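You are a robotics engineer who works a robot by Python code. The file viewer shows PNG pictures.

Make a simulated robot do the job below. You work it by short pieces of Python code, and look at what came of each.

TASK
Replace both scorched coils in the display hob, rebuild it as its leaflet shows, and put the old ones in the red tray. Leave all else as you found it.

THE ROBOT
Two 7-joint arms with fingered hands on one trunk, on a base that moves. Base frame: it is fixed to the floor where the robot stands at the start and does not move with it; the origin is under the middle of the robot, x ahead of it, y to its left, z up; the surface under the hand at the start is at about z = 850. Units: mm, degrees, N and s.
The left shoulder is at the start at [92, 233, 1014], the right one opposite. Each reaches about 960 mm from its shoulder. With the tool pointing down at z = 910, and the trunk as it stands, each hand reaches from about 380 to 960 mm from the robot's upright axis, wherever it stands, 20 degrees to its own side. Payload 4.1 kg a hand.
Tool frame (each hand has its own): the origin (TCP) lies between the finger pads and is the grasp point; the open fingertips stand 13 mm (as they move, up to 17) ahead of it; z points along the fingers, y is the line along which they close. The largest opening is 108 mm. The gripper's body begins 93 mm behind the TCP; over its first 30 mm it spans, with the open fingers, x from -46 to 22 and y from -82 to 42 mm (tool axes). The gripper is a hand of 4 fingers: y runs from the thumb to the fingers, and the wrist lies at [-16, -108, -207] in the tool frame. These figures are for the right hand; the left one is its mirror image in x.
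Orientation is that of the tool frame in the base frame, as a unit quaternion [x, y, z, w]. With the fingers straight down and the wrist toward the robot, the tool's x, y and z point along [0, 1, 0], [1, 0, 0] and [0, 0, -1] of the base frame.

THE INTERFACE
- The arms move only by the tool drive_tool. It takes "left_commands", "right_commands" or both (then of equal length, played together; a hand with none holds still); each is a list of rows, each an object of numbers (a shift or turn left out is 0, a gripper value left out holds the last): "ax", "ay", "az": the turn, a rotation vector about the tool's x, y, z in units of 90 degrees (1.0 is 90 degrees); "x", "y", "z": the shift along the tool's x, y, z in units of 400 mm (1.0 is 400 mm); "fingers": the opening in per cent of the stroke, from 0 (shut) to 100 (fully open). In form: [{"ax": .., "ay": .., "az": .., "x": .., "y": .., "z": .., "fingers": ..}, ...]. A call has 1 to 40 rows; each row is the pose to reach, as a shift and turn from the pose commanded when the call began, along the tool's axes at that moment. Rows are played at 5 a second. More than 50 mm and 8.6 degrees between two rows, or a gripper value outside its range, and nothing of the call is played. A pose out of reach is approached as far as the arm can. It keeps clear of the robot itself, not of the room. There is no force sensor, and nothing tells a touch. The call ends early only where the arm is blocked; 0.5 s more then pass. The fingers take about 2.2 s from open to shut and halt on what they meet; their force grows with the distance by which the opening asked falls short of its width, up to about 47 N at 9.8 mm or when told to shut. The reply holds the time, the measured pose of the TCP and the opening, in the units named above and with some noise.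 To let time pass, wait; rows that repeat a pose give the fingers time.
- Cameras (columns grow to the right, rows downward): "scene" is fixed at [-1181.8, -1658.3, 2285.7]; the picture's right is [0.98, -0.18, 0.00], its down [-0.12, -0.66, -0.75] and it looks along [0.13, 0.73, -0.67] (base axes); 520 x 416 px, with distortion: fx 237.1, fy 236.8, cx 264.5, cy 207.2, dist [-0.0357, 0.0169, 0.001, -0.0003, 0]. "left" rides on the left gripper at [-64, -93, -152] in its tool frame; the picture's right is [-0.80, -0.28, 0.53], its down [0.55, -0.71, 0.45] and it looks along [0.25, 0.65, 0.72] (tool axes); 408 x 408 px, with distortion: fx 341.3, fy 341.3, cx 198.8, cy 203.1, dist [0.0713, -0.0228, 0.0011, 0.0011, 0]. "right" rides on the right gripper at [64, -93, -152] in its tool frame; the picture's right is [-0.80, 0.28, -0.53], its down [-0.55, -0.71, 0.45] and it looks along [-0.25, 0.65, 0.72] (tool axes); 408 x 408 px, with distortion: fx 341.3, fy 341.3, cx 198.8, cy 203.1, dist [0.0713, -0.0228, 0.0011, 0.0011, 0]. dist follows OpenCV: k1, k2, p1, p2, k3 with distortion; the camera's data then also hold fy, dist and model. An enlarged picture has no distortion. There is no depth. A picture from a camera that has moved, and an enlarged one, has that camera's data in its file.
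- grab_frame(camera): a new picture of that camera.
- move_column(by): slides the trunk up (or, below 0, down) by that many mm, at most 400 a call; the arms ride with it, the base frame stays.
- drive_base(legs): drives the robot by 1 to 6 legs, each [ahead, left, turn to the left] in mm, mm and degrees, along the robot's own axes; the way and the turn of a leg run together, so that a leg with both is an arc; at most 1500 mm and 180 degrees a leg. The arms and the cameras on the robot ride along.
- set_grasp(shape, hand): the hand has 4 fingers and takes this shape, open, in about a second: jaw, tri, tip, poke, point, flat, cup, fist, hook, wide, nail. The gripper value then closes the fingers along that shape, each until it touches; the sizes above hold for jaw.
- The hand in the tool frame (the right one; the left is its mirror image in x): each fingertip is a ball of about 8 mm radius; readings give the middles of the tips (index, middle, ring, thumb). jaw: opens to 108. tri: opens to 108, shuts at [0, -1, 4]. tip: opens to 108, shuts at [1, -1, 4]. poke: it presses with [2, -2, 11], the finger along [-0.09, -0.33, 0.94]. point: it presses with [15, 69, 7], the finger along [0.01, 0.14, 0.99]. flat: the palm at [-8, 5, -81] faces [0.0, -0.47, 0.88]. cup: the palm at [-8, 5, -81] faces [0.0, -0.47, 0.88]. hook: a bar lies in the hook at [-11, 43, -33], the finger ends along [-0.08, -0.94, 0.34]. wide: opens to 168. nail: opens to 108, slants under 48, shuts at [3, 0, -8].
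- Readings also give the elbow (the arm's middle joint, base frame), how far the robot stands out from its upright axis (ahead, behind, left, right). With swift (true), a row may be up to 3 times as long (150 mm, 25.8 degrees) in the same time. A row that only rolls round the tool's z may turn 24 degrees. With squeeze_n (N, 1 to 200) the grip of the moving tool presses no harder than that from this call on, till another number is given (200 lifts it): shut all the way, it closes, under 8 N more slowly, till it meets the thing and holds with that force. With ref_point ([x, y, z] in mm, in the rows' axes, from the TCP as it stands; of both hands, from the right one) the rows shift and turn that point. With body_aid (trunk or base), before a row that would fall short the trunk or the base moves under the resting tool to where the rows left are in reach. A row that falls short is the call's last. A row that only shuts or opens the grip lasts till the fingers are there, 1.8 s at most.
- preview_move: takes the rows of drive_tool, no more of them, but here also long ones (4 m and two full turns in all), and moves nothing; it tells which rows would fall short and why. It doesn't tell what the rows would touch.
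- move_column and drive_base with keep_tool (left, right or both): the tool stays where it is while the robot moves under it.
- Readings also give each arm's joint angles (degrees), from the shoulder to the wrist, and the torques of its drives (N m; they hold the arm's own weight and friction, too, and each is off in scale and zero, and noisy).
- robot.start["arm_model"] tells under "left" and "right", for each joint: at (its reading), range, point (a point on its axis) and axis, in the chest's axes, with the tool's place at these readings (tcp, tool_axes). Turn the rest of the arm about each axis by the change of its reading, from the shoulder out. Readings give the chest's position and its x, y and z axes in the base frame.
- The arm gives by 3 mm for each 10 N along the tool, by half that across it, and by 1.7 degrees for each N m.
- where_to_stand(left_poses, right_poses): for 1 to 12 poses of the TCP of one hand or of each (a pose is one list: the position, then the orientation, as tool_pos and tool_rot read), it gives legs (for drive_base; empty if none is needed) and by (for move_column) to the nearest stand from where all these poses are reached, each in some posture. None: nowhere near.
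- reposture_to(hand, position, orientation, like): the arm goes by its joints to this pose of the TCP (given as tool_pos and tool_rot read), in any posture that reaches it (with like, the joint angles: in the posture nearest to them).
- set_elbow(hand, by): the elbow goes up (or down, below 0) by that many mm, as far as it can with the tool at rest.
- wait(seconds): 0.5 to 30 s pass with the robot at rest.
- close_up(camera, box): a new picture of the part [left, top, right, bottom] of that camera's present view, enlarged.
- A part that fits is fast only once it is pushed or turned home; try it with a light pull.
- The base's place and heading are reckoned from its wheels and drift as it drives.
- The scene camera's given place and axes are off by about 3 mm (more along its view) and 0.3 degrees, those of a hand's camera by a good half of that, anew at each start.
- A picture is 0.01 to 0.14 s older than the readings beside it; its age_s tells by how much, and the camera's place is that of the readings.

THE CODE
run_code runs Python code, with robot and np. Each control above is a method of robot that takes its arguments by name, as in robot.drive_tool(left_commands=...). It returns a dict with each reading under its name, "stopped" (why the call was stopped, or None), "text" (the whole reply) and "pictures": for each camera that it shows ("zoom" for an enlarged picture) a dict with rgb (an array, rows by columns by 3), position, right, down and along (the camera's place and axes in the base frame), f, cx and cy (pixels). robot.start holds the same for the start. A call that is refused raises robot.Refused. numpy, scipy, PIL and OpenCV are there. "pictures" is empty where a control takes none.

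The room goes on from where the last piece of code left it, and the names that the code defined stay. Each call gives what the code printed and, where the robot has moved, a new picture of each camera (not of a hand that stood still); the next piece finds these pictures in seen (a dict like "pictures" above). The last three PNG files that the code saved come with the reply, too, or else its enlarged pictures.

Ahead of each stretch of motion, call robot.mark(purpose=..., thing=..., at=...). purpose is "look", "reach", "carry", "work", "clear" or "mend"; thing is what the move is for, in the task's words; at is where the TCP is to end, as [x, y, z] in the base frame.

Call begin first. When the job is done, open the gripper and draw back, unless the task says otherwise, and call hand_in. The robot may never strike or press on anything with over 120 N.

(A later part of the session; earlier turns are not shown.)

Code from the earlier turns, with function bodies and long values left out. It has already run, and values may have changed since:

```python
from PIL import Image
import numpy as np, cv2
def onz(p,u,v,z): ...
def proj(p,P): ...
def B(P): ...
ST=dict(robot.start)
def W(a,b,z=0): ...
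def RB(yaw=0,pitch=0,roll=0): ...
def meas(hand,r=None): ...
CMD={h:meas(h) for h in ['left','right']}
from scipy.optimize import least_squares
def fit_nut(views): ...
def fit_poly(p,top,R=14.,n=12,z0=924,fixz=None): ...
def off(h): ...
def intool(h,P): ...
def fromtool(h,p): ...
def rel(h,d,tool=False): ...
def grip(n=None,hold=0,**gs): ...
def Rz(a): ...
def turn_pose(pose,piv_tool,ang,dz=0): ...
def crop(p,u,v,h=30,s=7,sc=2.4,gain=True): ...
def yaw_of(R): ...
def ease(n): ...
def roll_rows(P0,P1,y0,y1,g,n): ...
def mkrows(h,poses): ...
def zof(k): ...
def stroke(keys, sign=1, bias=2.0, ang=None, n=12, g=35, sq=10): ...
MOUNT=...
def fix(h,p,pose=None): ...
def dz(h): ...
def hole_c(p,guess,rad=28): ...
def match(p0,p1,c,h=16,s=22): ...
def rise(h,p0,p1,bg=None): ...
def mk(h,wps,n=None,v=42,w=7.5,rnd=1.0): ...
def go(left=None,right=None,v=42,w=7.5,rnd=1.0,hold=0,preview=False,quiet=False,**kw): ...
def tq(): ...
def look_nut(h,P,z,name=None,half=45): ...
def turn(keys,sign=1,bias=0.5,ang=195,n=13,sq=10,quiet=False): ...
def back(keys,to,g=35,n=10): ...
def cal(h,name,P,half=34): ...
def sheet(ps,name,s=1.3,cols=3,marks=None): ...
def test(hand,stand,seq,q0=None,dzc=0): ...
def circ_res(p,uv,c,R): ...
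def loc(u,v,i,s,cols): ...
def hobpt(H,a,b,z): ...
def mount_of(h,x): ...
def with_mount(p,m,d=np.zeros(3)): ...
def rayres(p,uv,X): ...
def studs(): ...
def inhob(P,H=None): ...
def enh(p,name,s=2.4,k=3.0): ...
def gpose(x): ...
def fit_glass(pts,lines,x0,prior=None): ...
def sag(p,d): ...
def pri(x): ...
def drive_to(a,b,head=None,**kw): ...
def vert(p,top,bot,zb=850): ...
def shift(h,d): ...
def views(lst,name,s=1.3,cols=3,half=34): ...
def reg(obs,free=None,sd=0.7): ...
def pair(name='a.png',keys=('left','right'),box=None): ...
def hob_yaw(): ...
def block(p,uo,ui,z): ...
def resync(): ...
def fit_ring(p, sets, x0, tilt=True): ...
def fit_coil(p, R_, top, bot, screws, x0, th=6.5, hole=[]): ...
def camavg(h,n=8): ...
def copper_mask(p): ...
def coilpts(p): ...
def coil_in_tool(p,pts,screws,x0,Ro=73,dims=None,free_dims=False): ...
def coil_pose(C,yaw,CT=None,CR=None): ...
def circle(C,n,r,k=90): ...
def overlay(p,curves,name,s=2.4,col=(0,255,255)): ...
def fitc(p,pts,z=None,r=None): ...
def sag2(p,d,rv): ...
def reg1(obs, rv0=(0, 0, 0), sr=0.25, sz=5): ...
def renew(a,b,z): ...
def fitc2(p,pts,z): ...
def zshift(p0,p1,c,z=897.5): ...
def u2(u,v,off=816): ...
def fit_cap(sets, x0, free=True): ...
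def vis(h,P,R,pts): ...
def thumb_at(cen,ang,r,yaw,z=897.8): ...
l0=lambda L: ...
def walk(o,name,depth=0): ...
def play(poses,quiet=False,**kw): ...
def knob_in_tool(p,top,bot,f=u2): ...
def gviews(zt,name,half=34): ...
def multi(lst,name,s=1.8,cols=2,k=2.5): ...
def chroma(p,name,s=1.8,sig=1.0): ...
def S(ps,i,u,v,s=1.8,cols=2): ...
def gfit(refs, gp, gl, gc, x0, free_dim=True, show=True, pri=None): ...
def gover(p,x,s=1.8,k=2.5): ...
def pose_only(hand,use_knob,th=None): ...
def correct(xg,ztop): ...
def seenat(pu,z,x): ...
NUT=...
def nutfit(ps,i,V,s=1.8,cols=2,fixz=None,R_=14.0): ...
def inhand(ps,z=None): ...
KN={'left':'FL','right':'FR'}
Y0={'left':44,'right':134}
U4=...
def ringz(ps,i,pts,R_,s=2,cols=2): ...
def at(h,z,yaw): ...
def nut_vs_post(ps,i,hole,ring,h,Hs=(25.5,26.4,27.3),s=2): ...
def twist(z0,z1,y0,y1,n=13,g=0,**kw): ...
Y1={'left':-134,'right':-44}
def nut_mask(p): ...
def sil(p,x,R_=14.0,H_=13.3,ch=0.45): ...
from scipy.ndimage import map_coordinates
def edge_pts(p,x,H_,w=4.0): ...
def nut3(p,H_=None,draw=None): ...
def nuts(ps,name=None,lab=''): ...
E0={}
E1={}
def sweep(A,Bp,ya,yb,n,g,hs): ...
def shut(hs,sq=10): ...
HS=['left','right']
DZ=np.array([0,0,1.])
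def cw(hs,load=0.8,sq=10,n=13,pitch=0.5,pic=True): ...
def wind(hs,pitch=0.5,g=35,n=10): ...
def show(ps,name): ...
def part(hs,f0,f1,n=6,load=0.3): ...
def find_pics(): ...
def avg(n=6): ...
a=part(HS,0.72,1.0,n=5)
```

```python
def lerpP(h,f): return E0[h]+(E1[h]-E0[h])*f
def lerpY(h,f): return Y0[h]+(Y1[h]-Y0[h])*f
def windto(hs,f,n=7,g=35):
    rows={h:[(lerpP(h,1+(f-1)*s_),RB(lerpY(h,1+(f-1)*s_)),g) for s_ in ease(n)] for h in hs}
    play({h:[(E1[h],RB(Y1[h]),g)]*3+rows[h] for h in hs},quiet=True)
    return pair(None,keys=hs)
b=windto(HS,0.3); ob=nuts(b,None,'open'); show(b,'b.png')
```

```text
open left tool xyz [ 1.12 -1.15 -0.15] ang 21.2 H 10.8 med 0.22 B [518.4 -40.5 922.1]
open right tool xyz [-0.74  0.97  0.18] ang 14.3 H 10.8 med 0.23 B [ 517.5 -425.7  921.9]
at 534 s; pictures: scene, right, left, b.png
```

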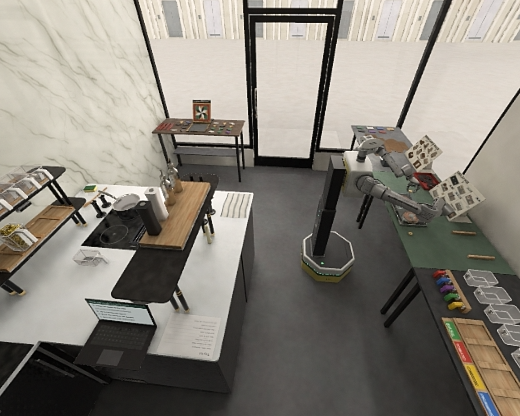

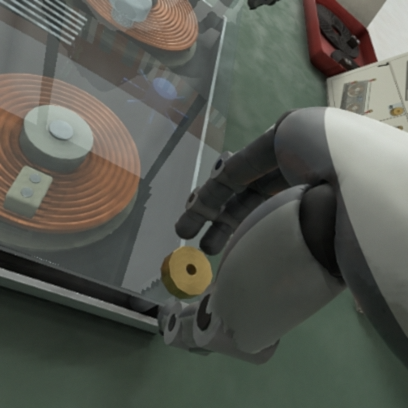

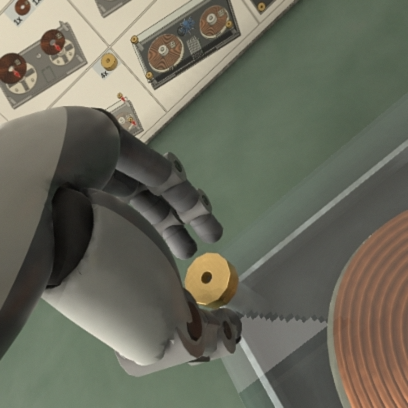

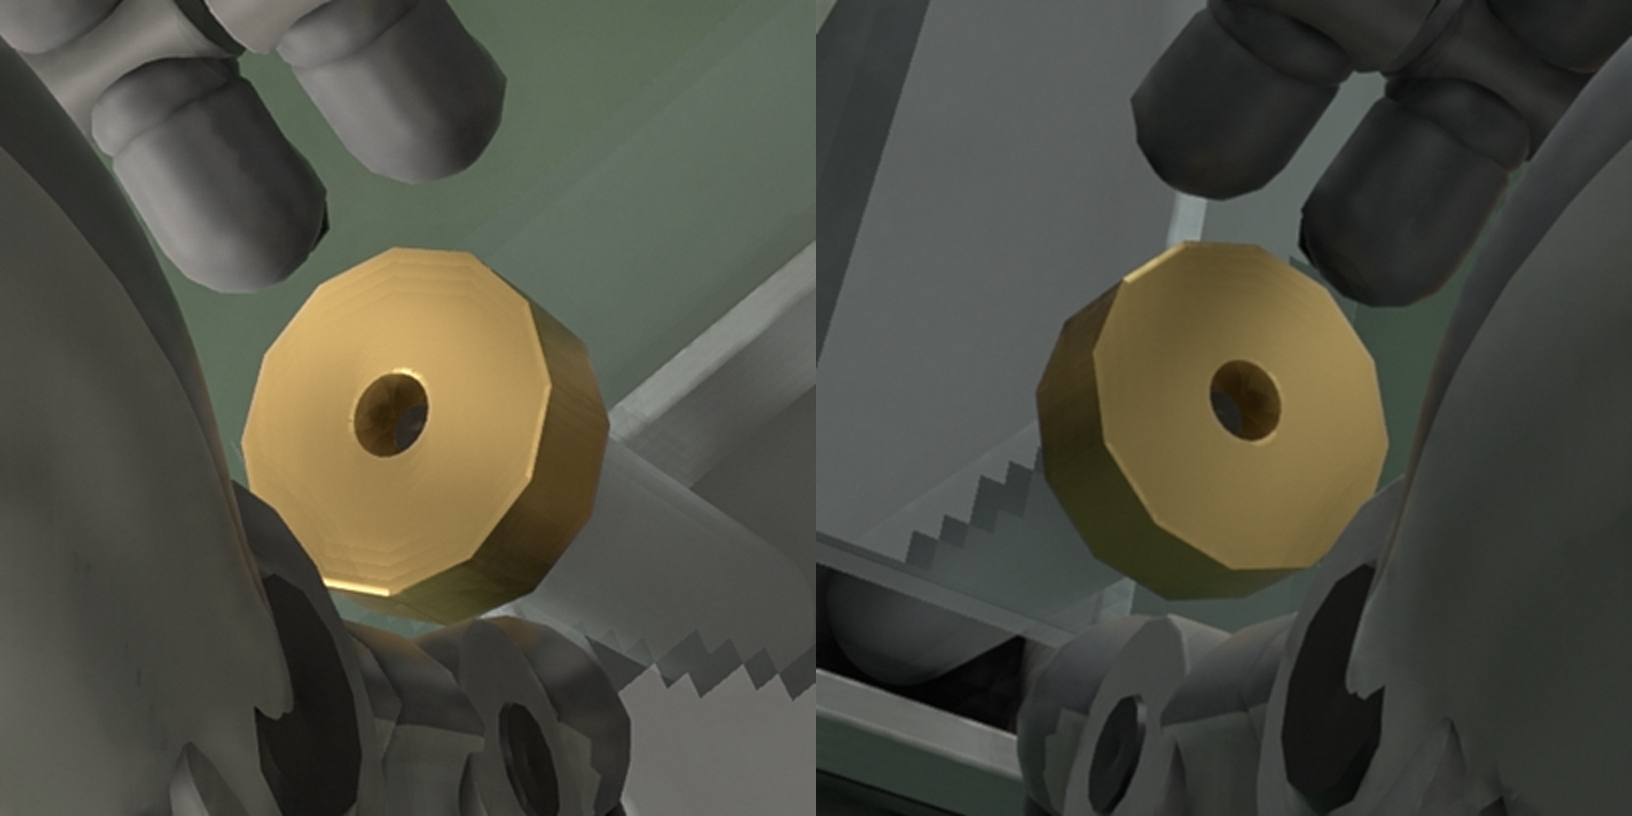

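```python
PC={h:CMD[h][0]+CMD[h][1]@np.r_[ob[h][:2]*0.8,0] for h in HS}; YC={h:lerpY(h,0.3) for h in HS}
play({h:[(PC[h],RB(YC[h]),28)] for h in HS},quiet=True)
shut(HS,18); g0=pair(None)
def snug(hs,d,n=3):
    play({h:[(PC[h],RB(YC[h]-d*s_),0) for s_ in ease(n)] for h in hs},quiet=True)
    for h in hs:
        YC[h]-=d; print('  ',KN[h],'dz',round(dz(h),1),'tq',ST[h+'_joint torques'][4:],'yaw err',round(yaw_of(meas(h)[1])-yaw_of(CMD[h][1]),1),ST[h+'_fingertips'][:2],ST[h+'_fingertips'][3])
    return pair(None,keys=hs)
print([ST[h+'_joint torques'][4:] for h in HS])
a=snug(HS,25); nuts(g0,None,'grip'); nuts(a,None,'held'); show(a,'a.png')
```

```text
[[-0.57, 1.09, 0.16], [-0.79, 0.66, -0.03]]
   FL dz 1.2 tq [-0.59, 1.81, 0.04] yaw err 0.2 [[-10.7, 17.1, 4.3], [10.7, 12.8, 2.9]] [1.6, -17.4, 2.8]
   FR dz 1.7 tq [-0.77, 0.95, 0.22] yaw err 0.2 [[9.7, 15.3, 5.0], [-10.3, 14.2, 2.9]] [-1.6, -18.7, 3.3]
grip left tool xyz [-1.04 -0.3  -0.42] ang 21.3 H 10.8 med 0.26 B [518.1 -41.7 922.4]
grip right tool xyz [ 0.41 -0.28 -0.29] ang 13.8 H 10.8 med 0.29 B [ 516.9 -426.   922.4]
held left tool xyz [-1.04  1.22  0.56] ang 1.4 H 10.8 med 0.2 B [519.  -42.3 921.4]
held right tool xyz [ 1.41 -0.37  0.33] ang 20.7 H 10.8 med 0.25 B [ 516.  -425.3  921.8]
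at 539 s; pictures: scene, right, left, a.png
```

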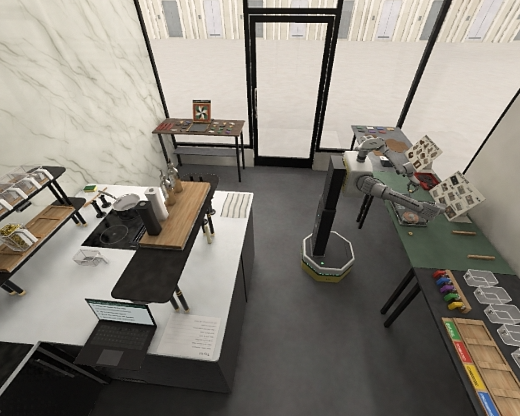

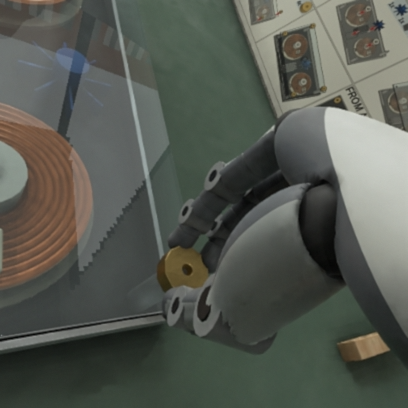

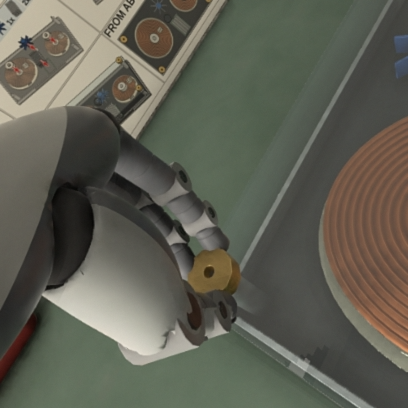

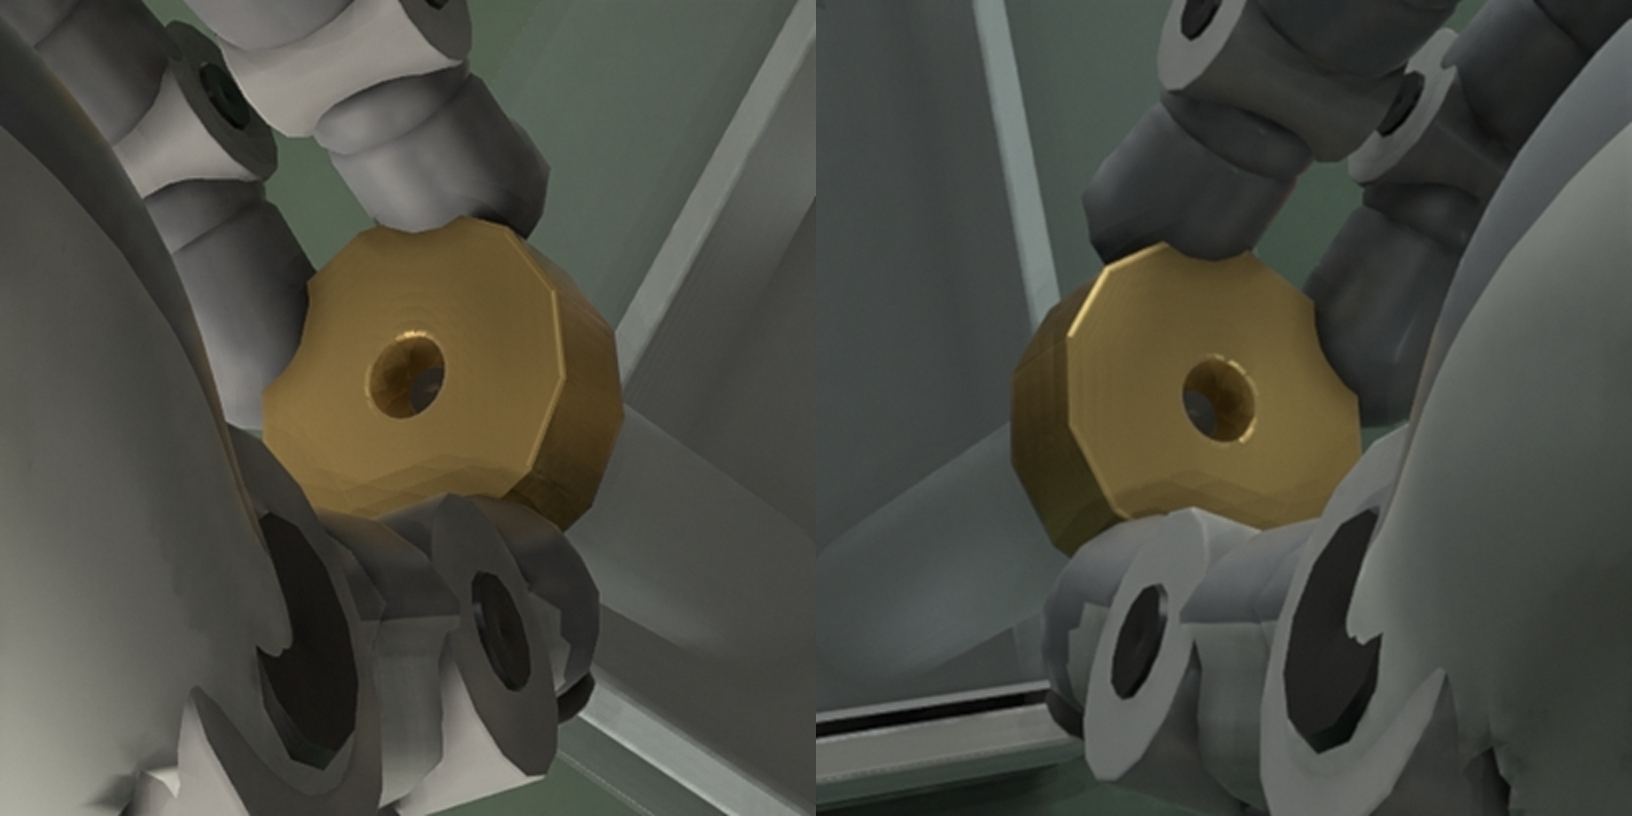

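```python
a2=snug(HS,20)
play({h:[(PC[h]+DZ*z_,RB(YC[h]),0) for z_ in (1.2,2.4,2.4)] for h in HS})
a3=pair(None); tq()
nuts(a2,None,'held'); nuts(a3,None,'pull'); show(a3,'a.png')
```

```text
FL dz 1.9 tq [0.6, 0.68, 0.3] yaw err 0.2 [[-10.7, 17.1, 4.3], [10.2, 13.0, 3.8]] [-0.1, -18.0, 3.2]
   FR dz 2.1 tq [-0.94, 1.6, 0.56] yaw err 0.3 [[9.7, 15.3, 5.0], [-10.1, 14.7, 3.5]] [-1.6, -18.7, 3.3]
left B [521.4 -38.1 924. ] meas-cmd [ 3.37  1.89 -0.34] rot [-0.72  0.1   0.08] w 17.1 q [75, 63, -92, 101, 91, -28, -5]
right B [ 519.5 -426.8  924.6] meas-cmd [ 1.84 -1.47  0.11] rot [-0.01 -0.41  0.29] w 17.5 q [70, 60, -90, 108, 50, -37, 49]
left [19.08, 3.69, 9.8, 4.62, 0.38, 1.45, 0.25]
right [22.04, 5.87, 11.07, 1.71, -1.19, 1.51, 0.59]
held left tool xyz [-3.73  1.17  0.89] ang 21.0 H 10.8 med 0.42 B [516.2 -43.9 921. ]
held right tool xyz [ 1.83 -0.44  0.24] ang 11.7 H 10.8 med 0.34 B [ 516.  -424.6  921.8]
pull left tool xyz [-3.66  1.21  1.13] ang 20.7 H 10.8 med 0.25 B [516.3 -43.9 923.2]
pull right tool xyz [ 1.96 -0.58  0.59] ang 12.0 H 10.8 med 0.23 B [ 515.8 -424.6  923.9]
at 541 s; pictures: scene, right, left, a.png
```

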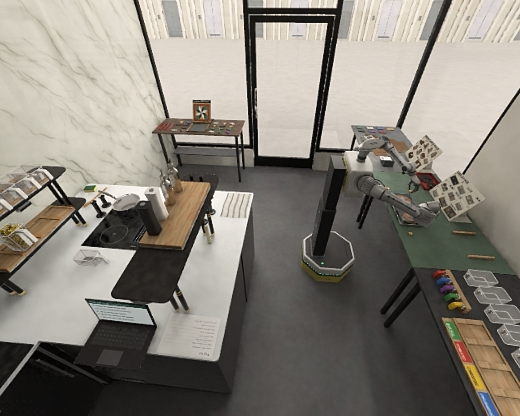

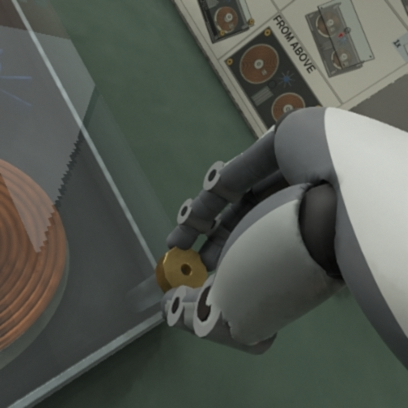

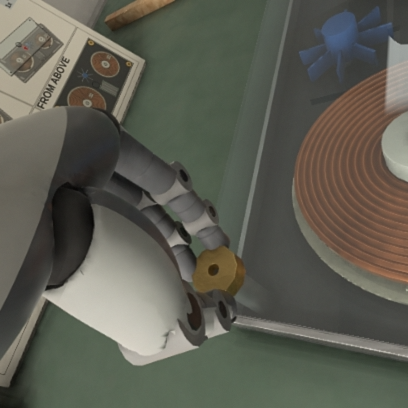

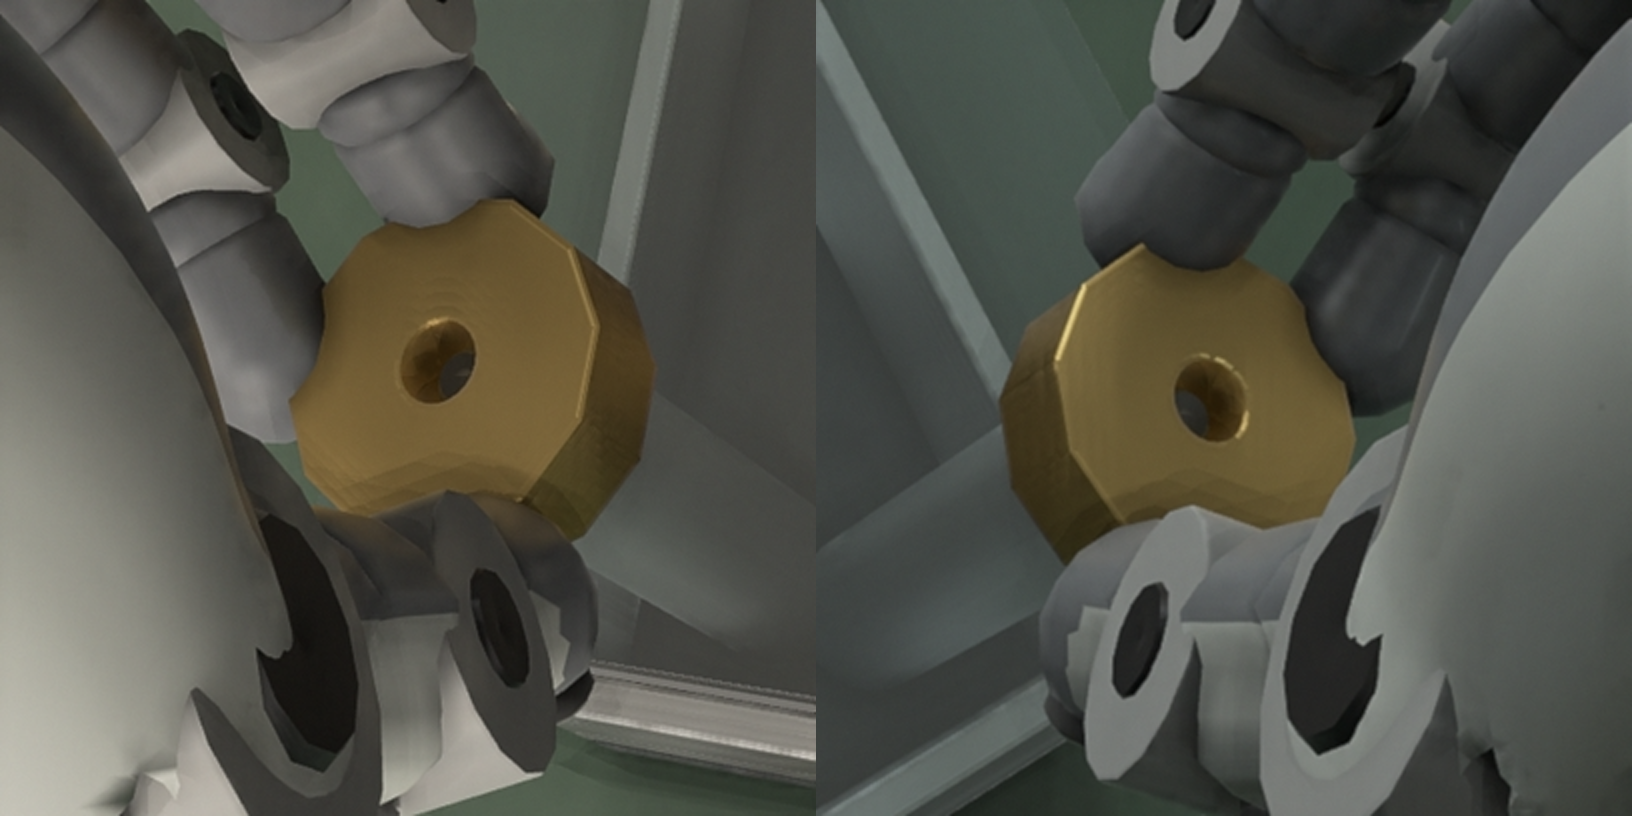

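```python
print({k:B(v) for k,v in NUT.items()})
PN={'left':W(357,60,863.6),'right':W(363,-543,863.6)}
YP={'left':15,'right':150}
def path_to_nut(h):
    P=PC[h]; y=YC[h]
    mid=(P+PN[h])/2; mid[2]=968
    return [(P+DZ*22,RB(y),38),(np.r_[P[:2]+(PN[h]-P)[:2]*0.15,962],RB(y+(YP[h]-y)*0.15),38),(mid,RB((y+YP[h])/2),38),(np.r_[PN[h][:2],930],RB(YP[h]),38)]
go(left=path_to_nut('left')+[(PN['left'],RB(YP['left']),38)],right=path_to_nut('right')+[(PN['right'],RB(YP['right']),38)],preview=True)
```

```text
{'FL': array([436.1,  62.2, 863.3]), 'NL': array([357.1,  60.3, 863.3]), 'FR': array([ 450. , -537.8,  863.3]), 'NR': array([ 366. , -538.6,  863.3])}
23 rows; every row is in reach
at 541 s; pictures: scene
```

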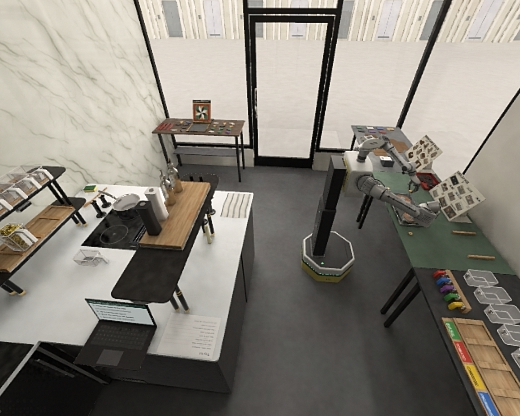

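```python
PN={'left':W(358,61,863.6),'right':W(364,-541,863.6)}
robot.mark(purpose='clear',thing='far thumb nuts',at=[float(x) for x in PC['right']+DZ*22])
play({h:[(PC[h]+DZ*1.0,RB(YC[h]),38)]*3 for h in HS},quiet=True)
rel_=pair(None)
robot.mark(purpose='reach',thing='near thumb nuts',at=[float(x) for x in PN['right']])
go(left=path_to_nut('left'),right=path_to_nut('right'))
nuts(rel_,None,'released')
U=views([('left','NL',PN['left']),('right','NR',PN['right'])],'a.png',s=1.8,cols=2,half=40)
```

```text
left B [358.1  63.4 932. ] meas-cmd [0.73 2.32 2.  ] rot [-0.24  0.08 -0.46] w 42.6 q [50, 81, -83, 137, 22, -69, 102]
right B [ 365.9 -540.5  930.8] meas-cmd [2.   0.05 0.8 ] rot [ 0.15 -0.06  0.09] w 41.5 q [71, 64, -79, 100, 124, -84, -106]
released left tool xyz [-0.36  0.72  1.41] ang 20.1 H 10.8 med 0.22 B [518.7 -41.6 921.5]
released right tool xyz [-0.59 -1.41  1.19] ang 10.5 H 10.8 med 0.21 B [ 516.6 -427.1  921.9]
at 547 s; pictures: scene, right, left, a.png
```

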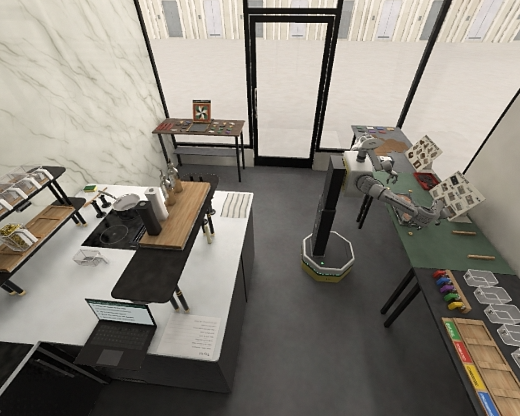

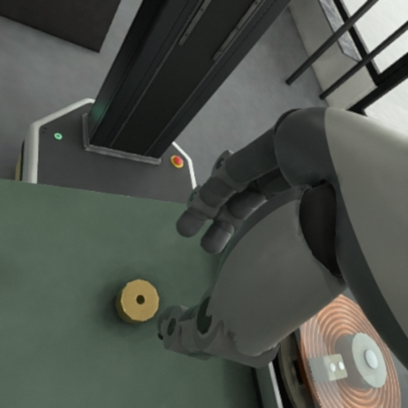

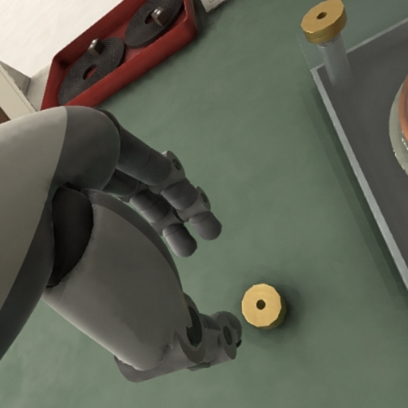

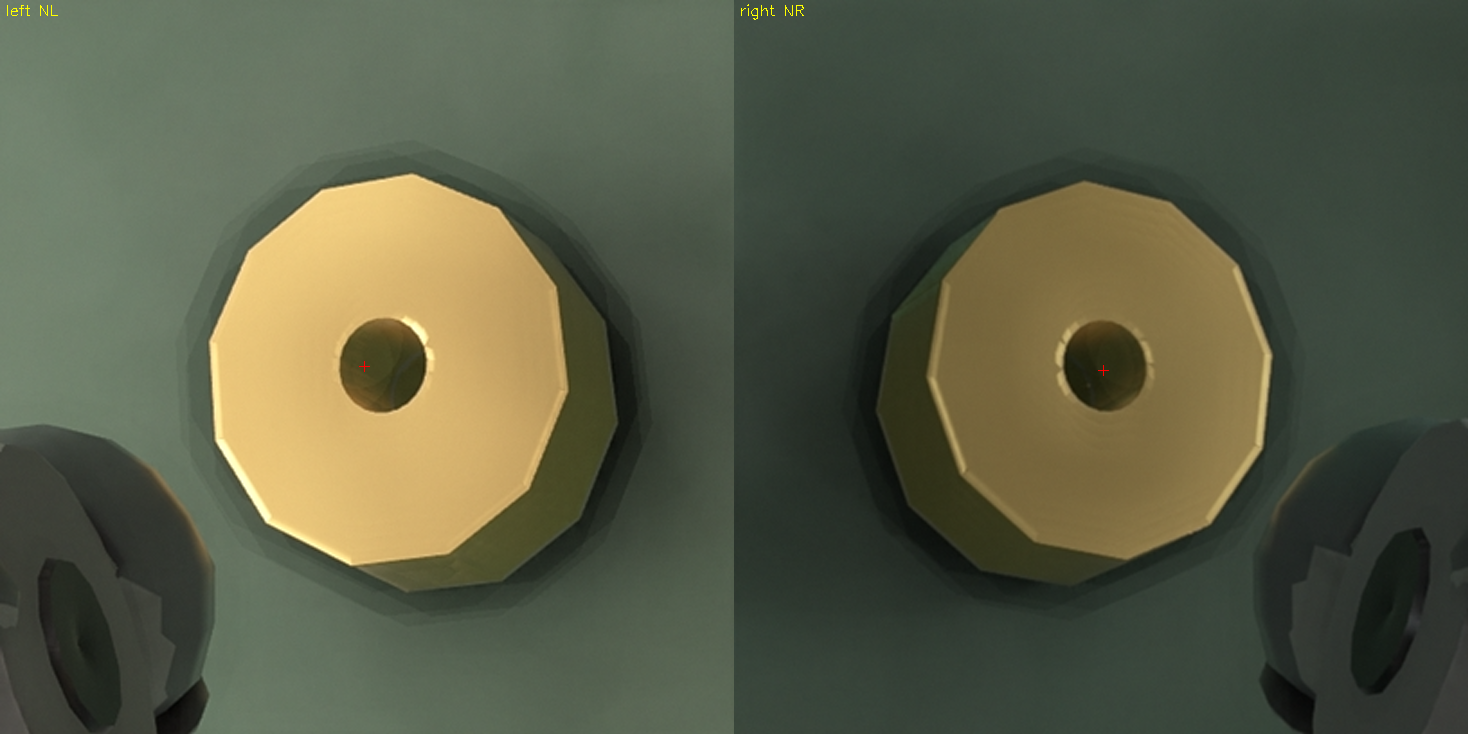

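```python
def nutz(p,zt,H_=10.8):
    s=nut_mask(p); m=(s>0.25).astype(np.uint8); m=cv2.morphologyEx(m,cv2.MORPH_OPEN,np.ones((3,3),np.uint8))
    n,lab=cv2.connectedComponents(m); l=np.bincount(lab[170:240,170:240][lab[170:240,170:240]>0].ravel()).argmax()
    c=max(cv2.findContours((lab==l).astype(np.uint8),cv2.RETR_EXTERNAL,cv2.CHAIN_APPROX_NONE)[0],key=len)[:,0,:].astype(float)
    best=None
    for a0 in np.radians([0,8,15,22]):
        r_=least_squares(lambda x:(lambda eq:(c@eq[:,:2].T+eq[:,2]).max(1)+0.5)(sil(p,[x[0],x[1],zt,x[2]],H_=H_)[1]),[0,0,a0],loss='cauchy',f_scale=1.0)
        if best is None or r_.cost<best.cost: best=r_
    x=np.array([best.x[0],best.x[1],zt,best.x[2]])
    E=edge_pts(p,x,H_)
    r_=least_squares(lambda x:(lambda eq:(E@eq[:,:2].T+eq[:,2]).max(1))(sil(p,x,H_=H_)[1]),x,loss='cauchy',f_scale=0.5)
    return x,r_.x
NF={}
for p in U:
    h=p['hand']; P,R=p['pose']; x,xf=nutz(p,P[2]-862.5); NF[h]=x
    print(h,'fixed z',B(P+R@x[:3]),round(np.degrees(x[3])%30,1),'free',B(P+R@xf[:3]),round(np.degrees(xf[3])%30,1))
m=multi([('left',[290,0,358,68],'FL')],'b.png',s=2,cols=1,k=0)
```

```text
left fixed z [358.4  60.3 862.5] 5.1 free [357.8  59.6 864.5] 5.3
right fixed z [ 363.2 -540.   862.5] 28.9 free [ 364.  -541.7  866. ] 28.0
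at 547 s; pictures: b.png
```

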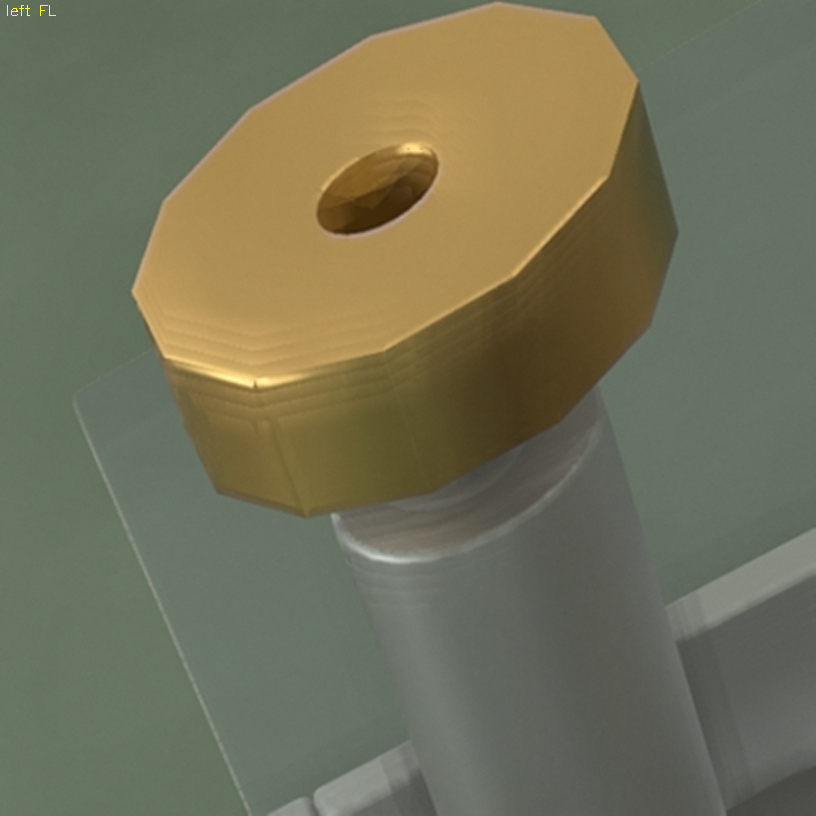

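```python
def nut_post(p,V,ring,s=2,R_=14.0):
    # V: successive top vertices (clockwise in the picture), ring: points on the post's top rim
    uv=[None if u is None else (np.array(u)+0.5)/s-0.5 for u in V]; rg=[(np.array(u)+0.5)/s-0.5 for u in ring]
    T=np.array([onz(p,*u,922.5) for u in uv if u is not None]); c=T.mean(0); d=onz(p,*uv[0],922.5)-c
    def res(x): return np.concatenate([proj(p,[x[0]+R_*np.cos(x[3]-j*np.pi/6),x[1]+R_*np.sin(x[3]-j*np.pi/6),x[2]])[0]-u for j,u in enumerate(uv) if u is not None])
    r_=least_squares(res,[c[0],c[1],922.5,np.arctan2(d[1],d[0])]); X=r_.x[:3]
    q=least_squares(lambda z:[np.linalg.norm(onz(p,*u,z[0])[:2]-X[:2])-7.7 for u in rg],[X[2]-17])
    print('nut top',B(X),'rms',np.sqrt(np.mean(r_.fun**2)).round(2),'over post',(X[2]-q.x[0]).round(2),q.fun.round(2))
nut_post(m[0],[(133,291),(165,202),(249,110),(371,37),(497,2),(597,16),(638,80),(609,178),(517,276),(386,349),(256,385),(164,357)],[(372,556),(410,560),(470,549),(530,518),(575,472)])
```

```text
nut top [519.2 -41.1 921.1] rms 0.7 over post 19.43 [ 0.11  0.01  0.08  0.05 -0.26]
at 547 s; pictures: none, as the robot has not moved
```

```python
PN={'left':W(358.3,60.2,863.0),'right':W(363.4,-540.4,863.2)}
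YP={'left':24.8,'right':166.5}
wp={h:[(PN[h]+DZ*22,RB(YP[h]),36),(PN[h],RB(YP[h]),35,12)] for h in HS}
if go(**wp,preview=True):
    go(**wp)
    g0=pair('a.png'); o=nuts(g0,None,'open'); tq()
```

```text
7 rows; every row is in reach
left B [358.   60.5 864.3] meas-cmd [-0.17  0.36  1.3 ] rot [-0.35  0.29 -0.44] w 39.6 q [45, 73, -85, 130, 16, -75, 112]
right B [ 364.4 -538.9  864.3] meas-cmd [1.34 1.22 1.1 ] rot [ 0.26  0.02 -0.05] w 39.1 q [67, 56, -82, 95, 116, -87, -119]
open left tool xyz [-0.13 -0.09 -0.68] ang 14.8 H 10.8 med 0.34 B [358.3  60.  863.7]
open right tool xyz [ 0.07 -0.26 -1.02] ang 14.4 H 10.8 med 0.39 B [ 363.6 -540.5  864.2]
left [10.55, 7.13, 7.36, 4.55, -1.03, -0.12, 0.19]
right [20.0, 9.36, 7.65, -0.03, -0.39, -0.41, 0.1]
at 548 s; pictures: scene, right, left, a.png
```

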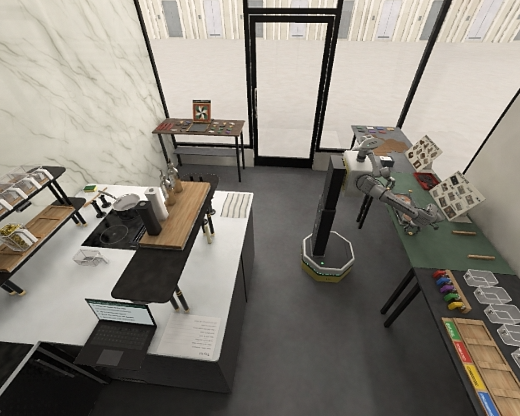

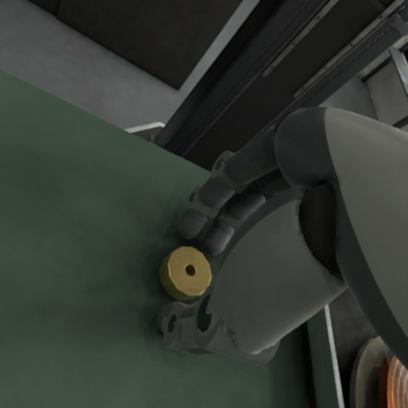

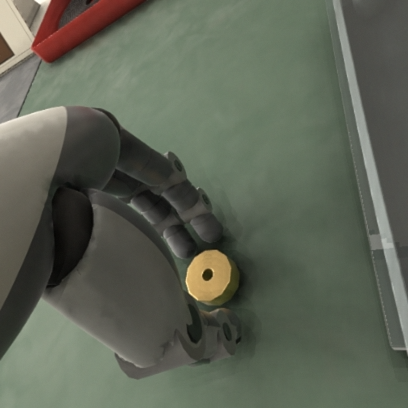

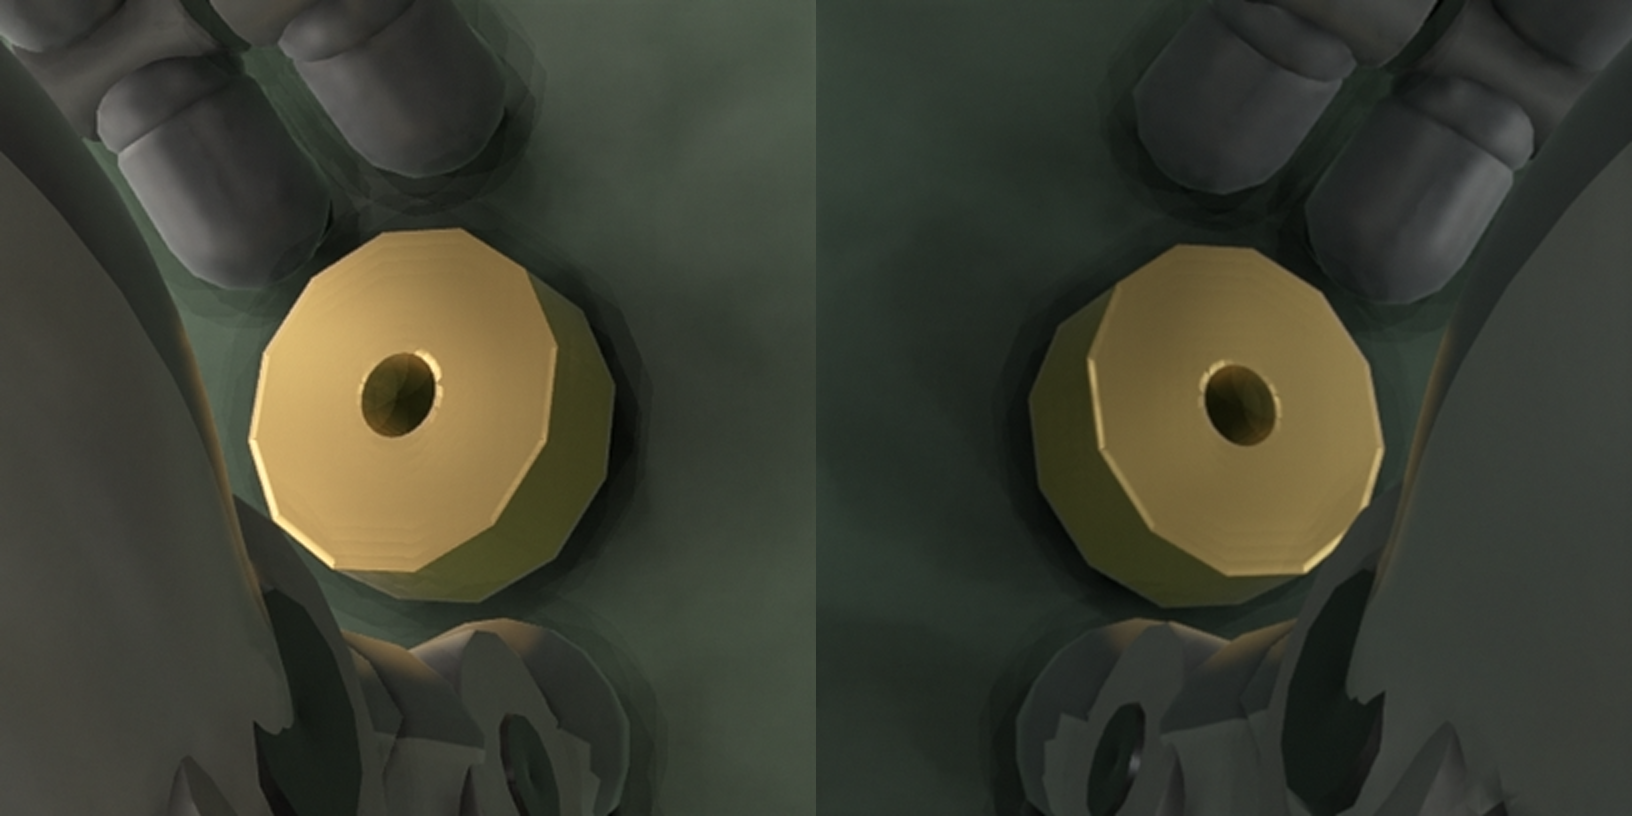

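```python
KN={'left':'NL','right':'NR'}
ST0={'left':W(335,-41.6,919),'right':W(332.7,-426.6,919)}
Y0={'left':23,'right':168}; Y1={'left':-169,'right':-24}
shut(HS,10); g1=pair(None)
robot.mark(purpose='carry',thing='near thumb nuts',at=[float(x) for x in np.r_[ST0['right'][:2],927]])
wp={h:[(PN[h]+DZ*12,RB(YP[h]),0,12),(PN[h]+DZ*85,RB(Y0[h]),0),(np.r_[ST0[h][:2],966],RB(Y0[h]),0)] for h in HS}
if go(**wp,preview=True):
    go(**wp,v=36)
    g2=pair('b.png'); nuts(g1,None,'grip'); o=nuts(g2,None,'hover')
    U=views([(h,KN[h],ST0[h]) for h in HS],'a.png',s=2,cols=2,half=34)
```

```text
8 rows; every row is in reach
left B [334.  -39.  965.7] meas-cmd [-0.35  2.76 -0.3 ] rot [-0.42  0.21  0.14] w 19.7 q [42, 58, -62, 144, 27, -108, 104]
right B [ 333.  -424.5  967.4] meas-cmd [0.78 1.96 1.4 ] rot [0.04 0.16 0.04] w 18.1 q [78, 54, -79, 108, 124, -87, -102]
grip left tool xyz [ 0.04 -0.59 -0.43] ang 15.0 H 10.8 med 0.31 B [357.7  60.  863.4]
grip right tool xyz [-0.45 -0.84  0.02] ang 14.7 H 10.8 med 0.48 B [ 364.3 -540.2  863.2]
hover left tool xyz [-0.43 -0.51 -0.52] ang 15.6 H 10.8 med 0.32 B [334.7 -42.2 966.5]
hover right tool xyz [-0.07 -0.56  0.21] ang 14.6 H 10.8 med 0.33 B [ 333.3 -426.7  965.8]
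at 552 s; pictures: scene, right, left, b.png, a.png
```

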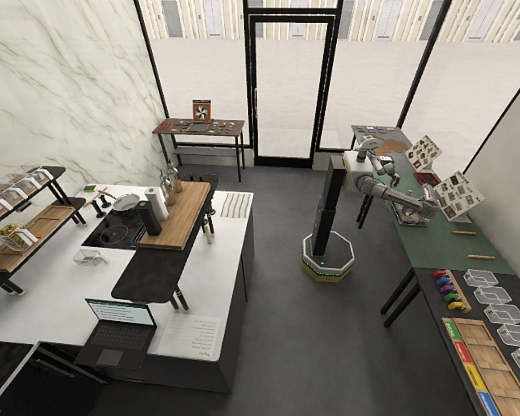

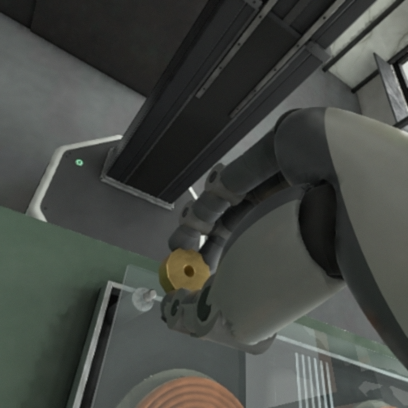

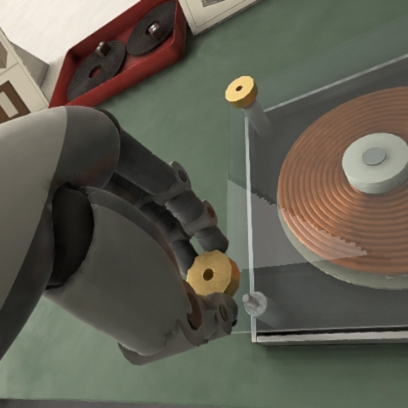

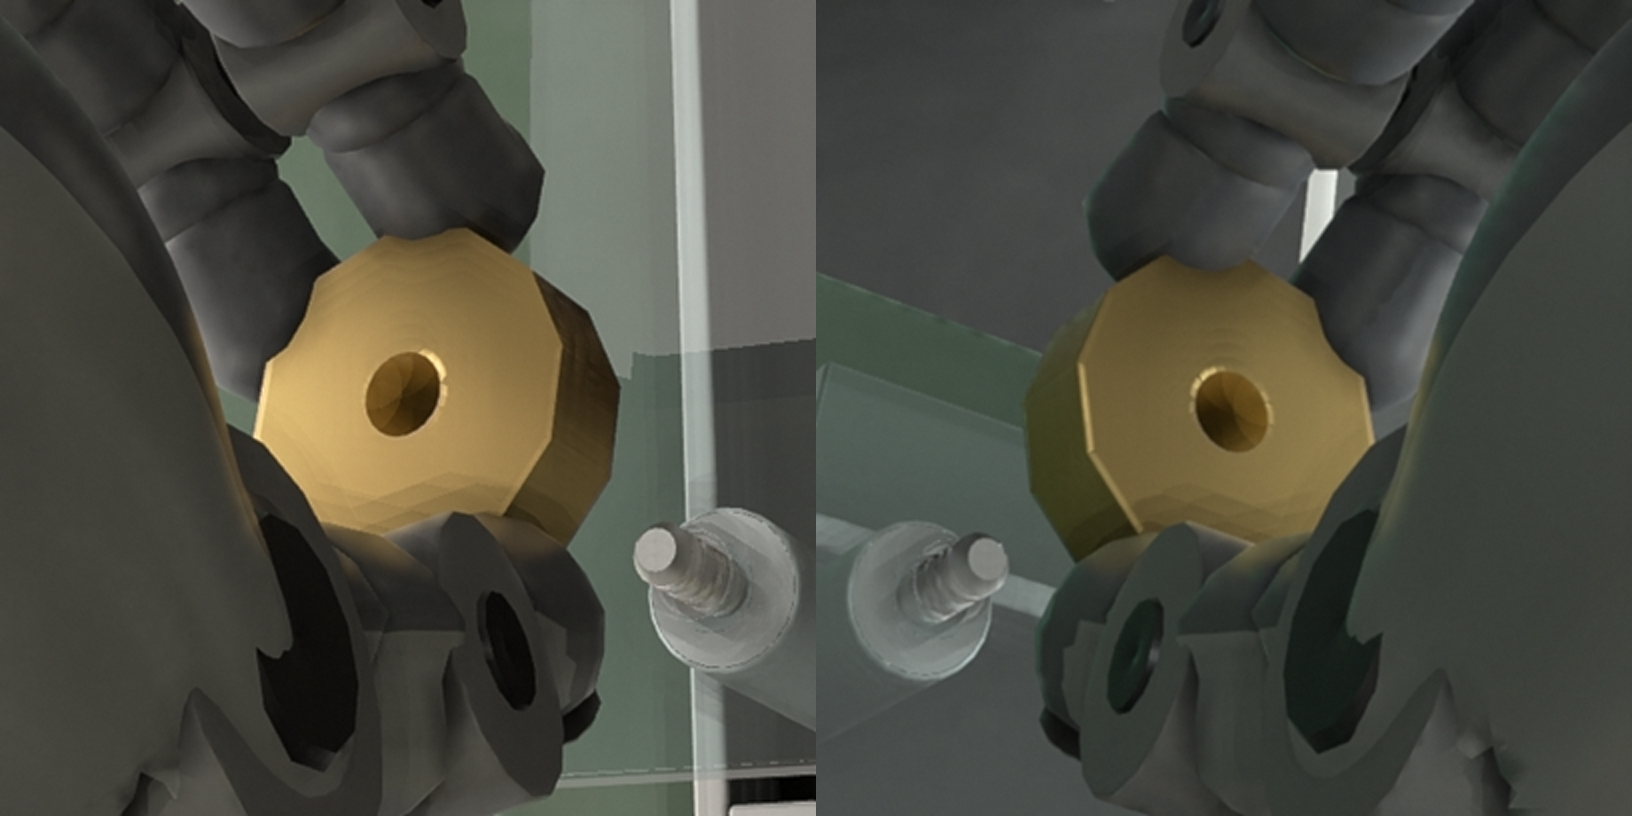

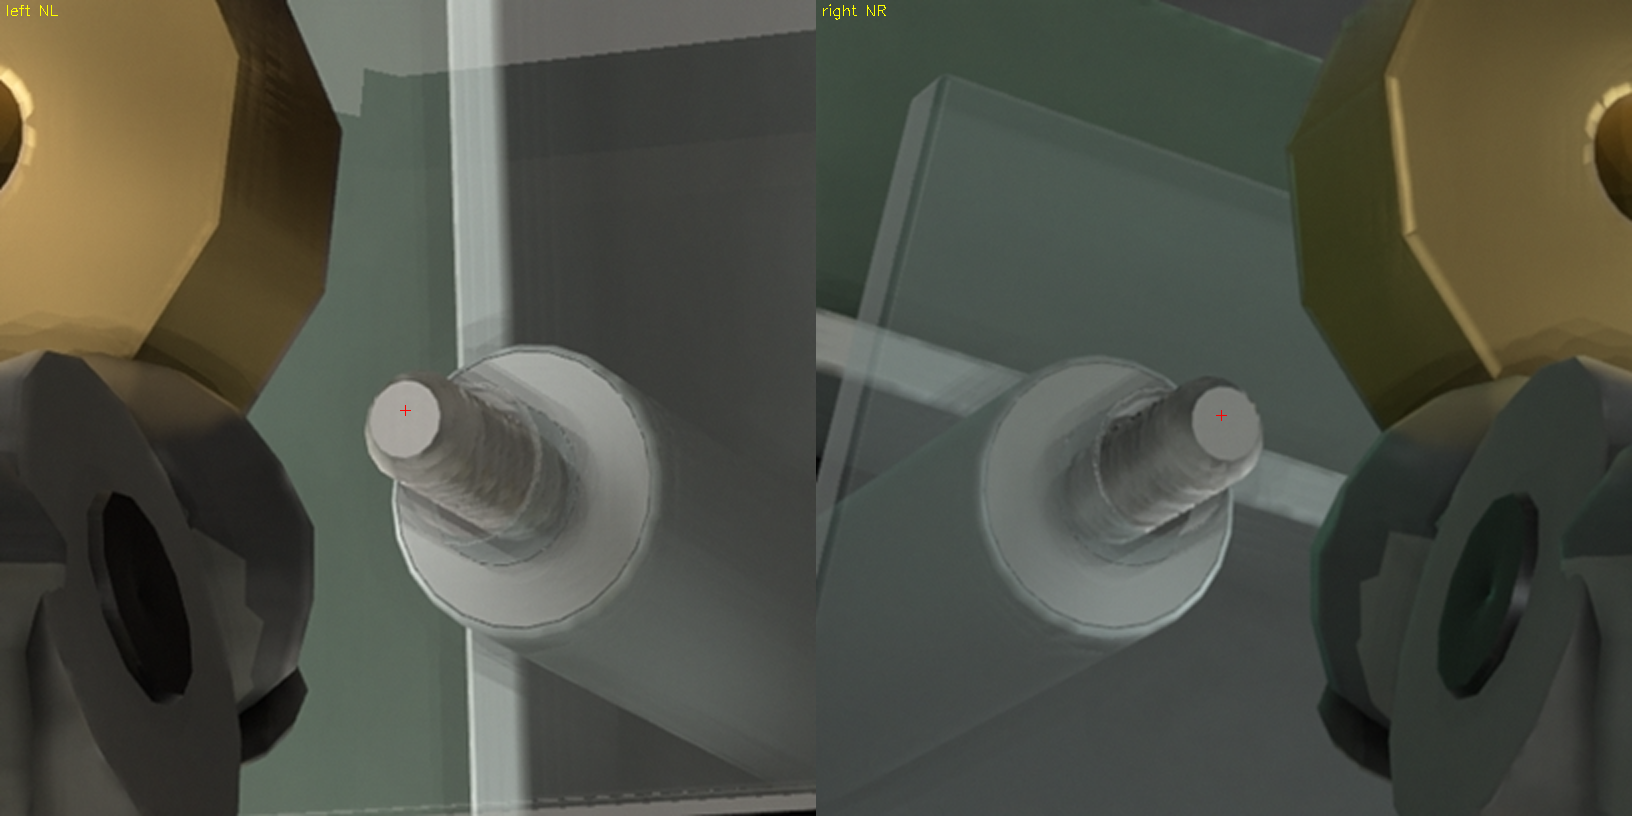

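```python
def ring_fit(p,c0,R_=7.4,zs=None):
    # dark dotted ring on the post top
    g=cv2.GaussianBlur(p['rgb'].astype(np.float32).mean(2),(0,0),0.6); x=np.array(c0,float)
    for w in (5,3,2):
        pts=[]
        for a in np.radians(np.arange(0,360,4)):
            d=np.array([np.cos(a),np.sin(a),0]); q=proj(p,x+R_*d)[0]; n=proj(p,x+(R_+0.5)*d)[0]-q; n/=np.linalg.norm(n)
            ks=np.arange(-w-2,w+2.01,0.25); Q=q+ks[:,None]*n; v=map_coordinates(g,[Q[:,1],Q[:,0]],order=1)
            sc=(v[:-12]+v[12:])/2-v[6:-6]; k=sc.argmax()
            if sc[k]>4 and 0<k<len(sc)-1: pts.append(Q[k+6])
        pts=np.array(pts)
        r_=least_squares(lambda x:[np.linalg.norm(onz(p,*u,x[2])[:2]-x[:2])-R_ for u in pts],x,loss='cauchy',f_scale=0.08); x=r_.x
    return x,len(pts),np.median(np.abs(r_.fun))
TIP={}
for p,u in zip(U,[(405,418),(410,423)]):
    h=p['hand']; u=(np.array(u)+.5)/2-.5; T=onz(p,*u,918.5)
    x,n,m_=ring_fit(p,T-DZ*14); print(h,'ring',B(x),n,round(m_,3),'tip for ring z+14',B(onz(p,*u,x[2]+14)),'tip at 918.5',B(T))
    TIP[h]=u
for p in U4:
    h=p['hand']; x,n,m_=ring_fit(p,W(*({'left':(519,-41.5),'right':(516.7,-426.5)}[h]),904.5)); print(h,'far ring',B(x),n,round(m_,3))
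```

```text
left ring [334.2 -42.  905.4] 78 0.023 tip for ring z+14 [334.5 -41.8 919.4] tip at 918.5 [334.8 -41.3 918.5]
right ring [ 334.8 -427.9  909. ] 58 0.068 tip for ring z+14 [ 334.6 -427.9  923. ] tip at 918.5 [ 332.8 -426.   918.5]
left far ring [517.8 -44.6 910.1] 70 0.072
right far ring [ 517.5 -429.9  908.7] 33 0.088
at 552 s; pictures: none, as the robot has not moved
```

```python
print(MOUNT); print([(p['f'],p['cx'],p['cy'],p['rgb'].shape) for p in U],[(p['f'],p['rgb'].shape) for p in g2.values()])
ims=[]
for p in U:
    h=p['hand']; im=cv2.resize(p['rgb'],None,fx=2,fy=2,interpolation=cv2.INTER_CUBIC)
    T=onz(p,*TIP[h],919); a=np.radians(np.arange(0,360,10))
    for r_,z_,col in ((7.4,-14,(255,0,255)),(2.0,0,(0,255,0))):
        for q in proj(p,T+np.c_[r_*np.cos(a),r_*np.sin(a),np.full(len(a),z_)]): cv2.circle(im,tuple(np.round((q*2+.5)*16).astype(int).tolist()),20,col,-1,cv2.LINE_AA,4)
    ims.append(cv2.resize(im[300:700,330:730] if h=='left' else im[300:700,120:520],None,fx=2,fy=2,interpolation=cv2.INTER_CUBIC))
Image.fromarray(np.hstack(ims)).save('c.png')
```

```text
{'right': {'position': array([  62.14,  -94.46, -152.82]), 'right': array([-0.8 ,  0.29, -0.53]), 'down': array([-0.55, -0.7 ,  0.45]), 'along': array([-0.25,  0.65,  0.72])}, 'left': {'position': array([ -61.97,  -89.71, -148.61]), 'right': array([-0.8 , -0.28,  0.53]), 'down': array([ 0.55, -0.7 ,  0.45]), 'along': array([0.25, 0.65, 0.72])}}
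[(2059.0, -78.4, -357.3, (408, 408, 3)), (2059.0, 478.9, -327.9, (408, 408, 3))] [(1163.3, (408, 408, 3)), (1163.3, (408, 408, 3))]
at 552 s; pictures: c.png
```

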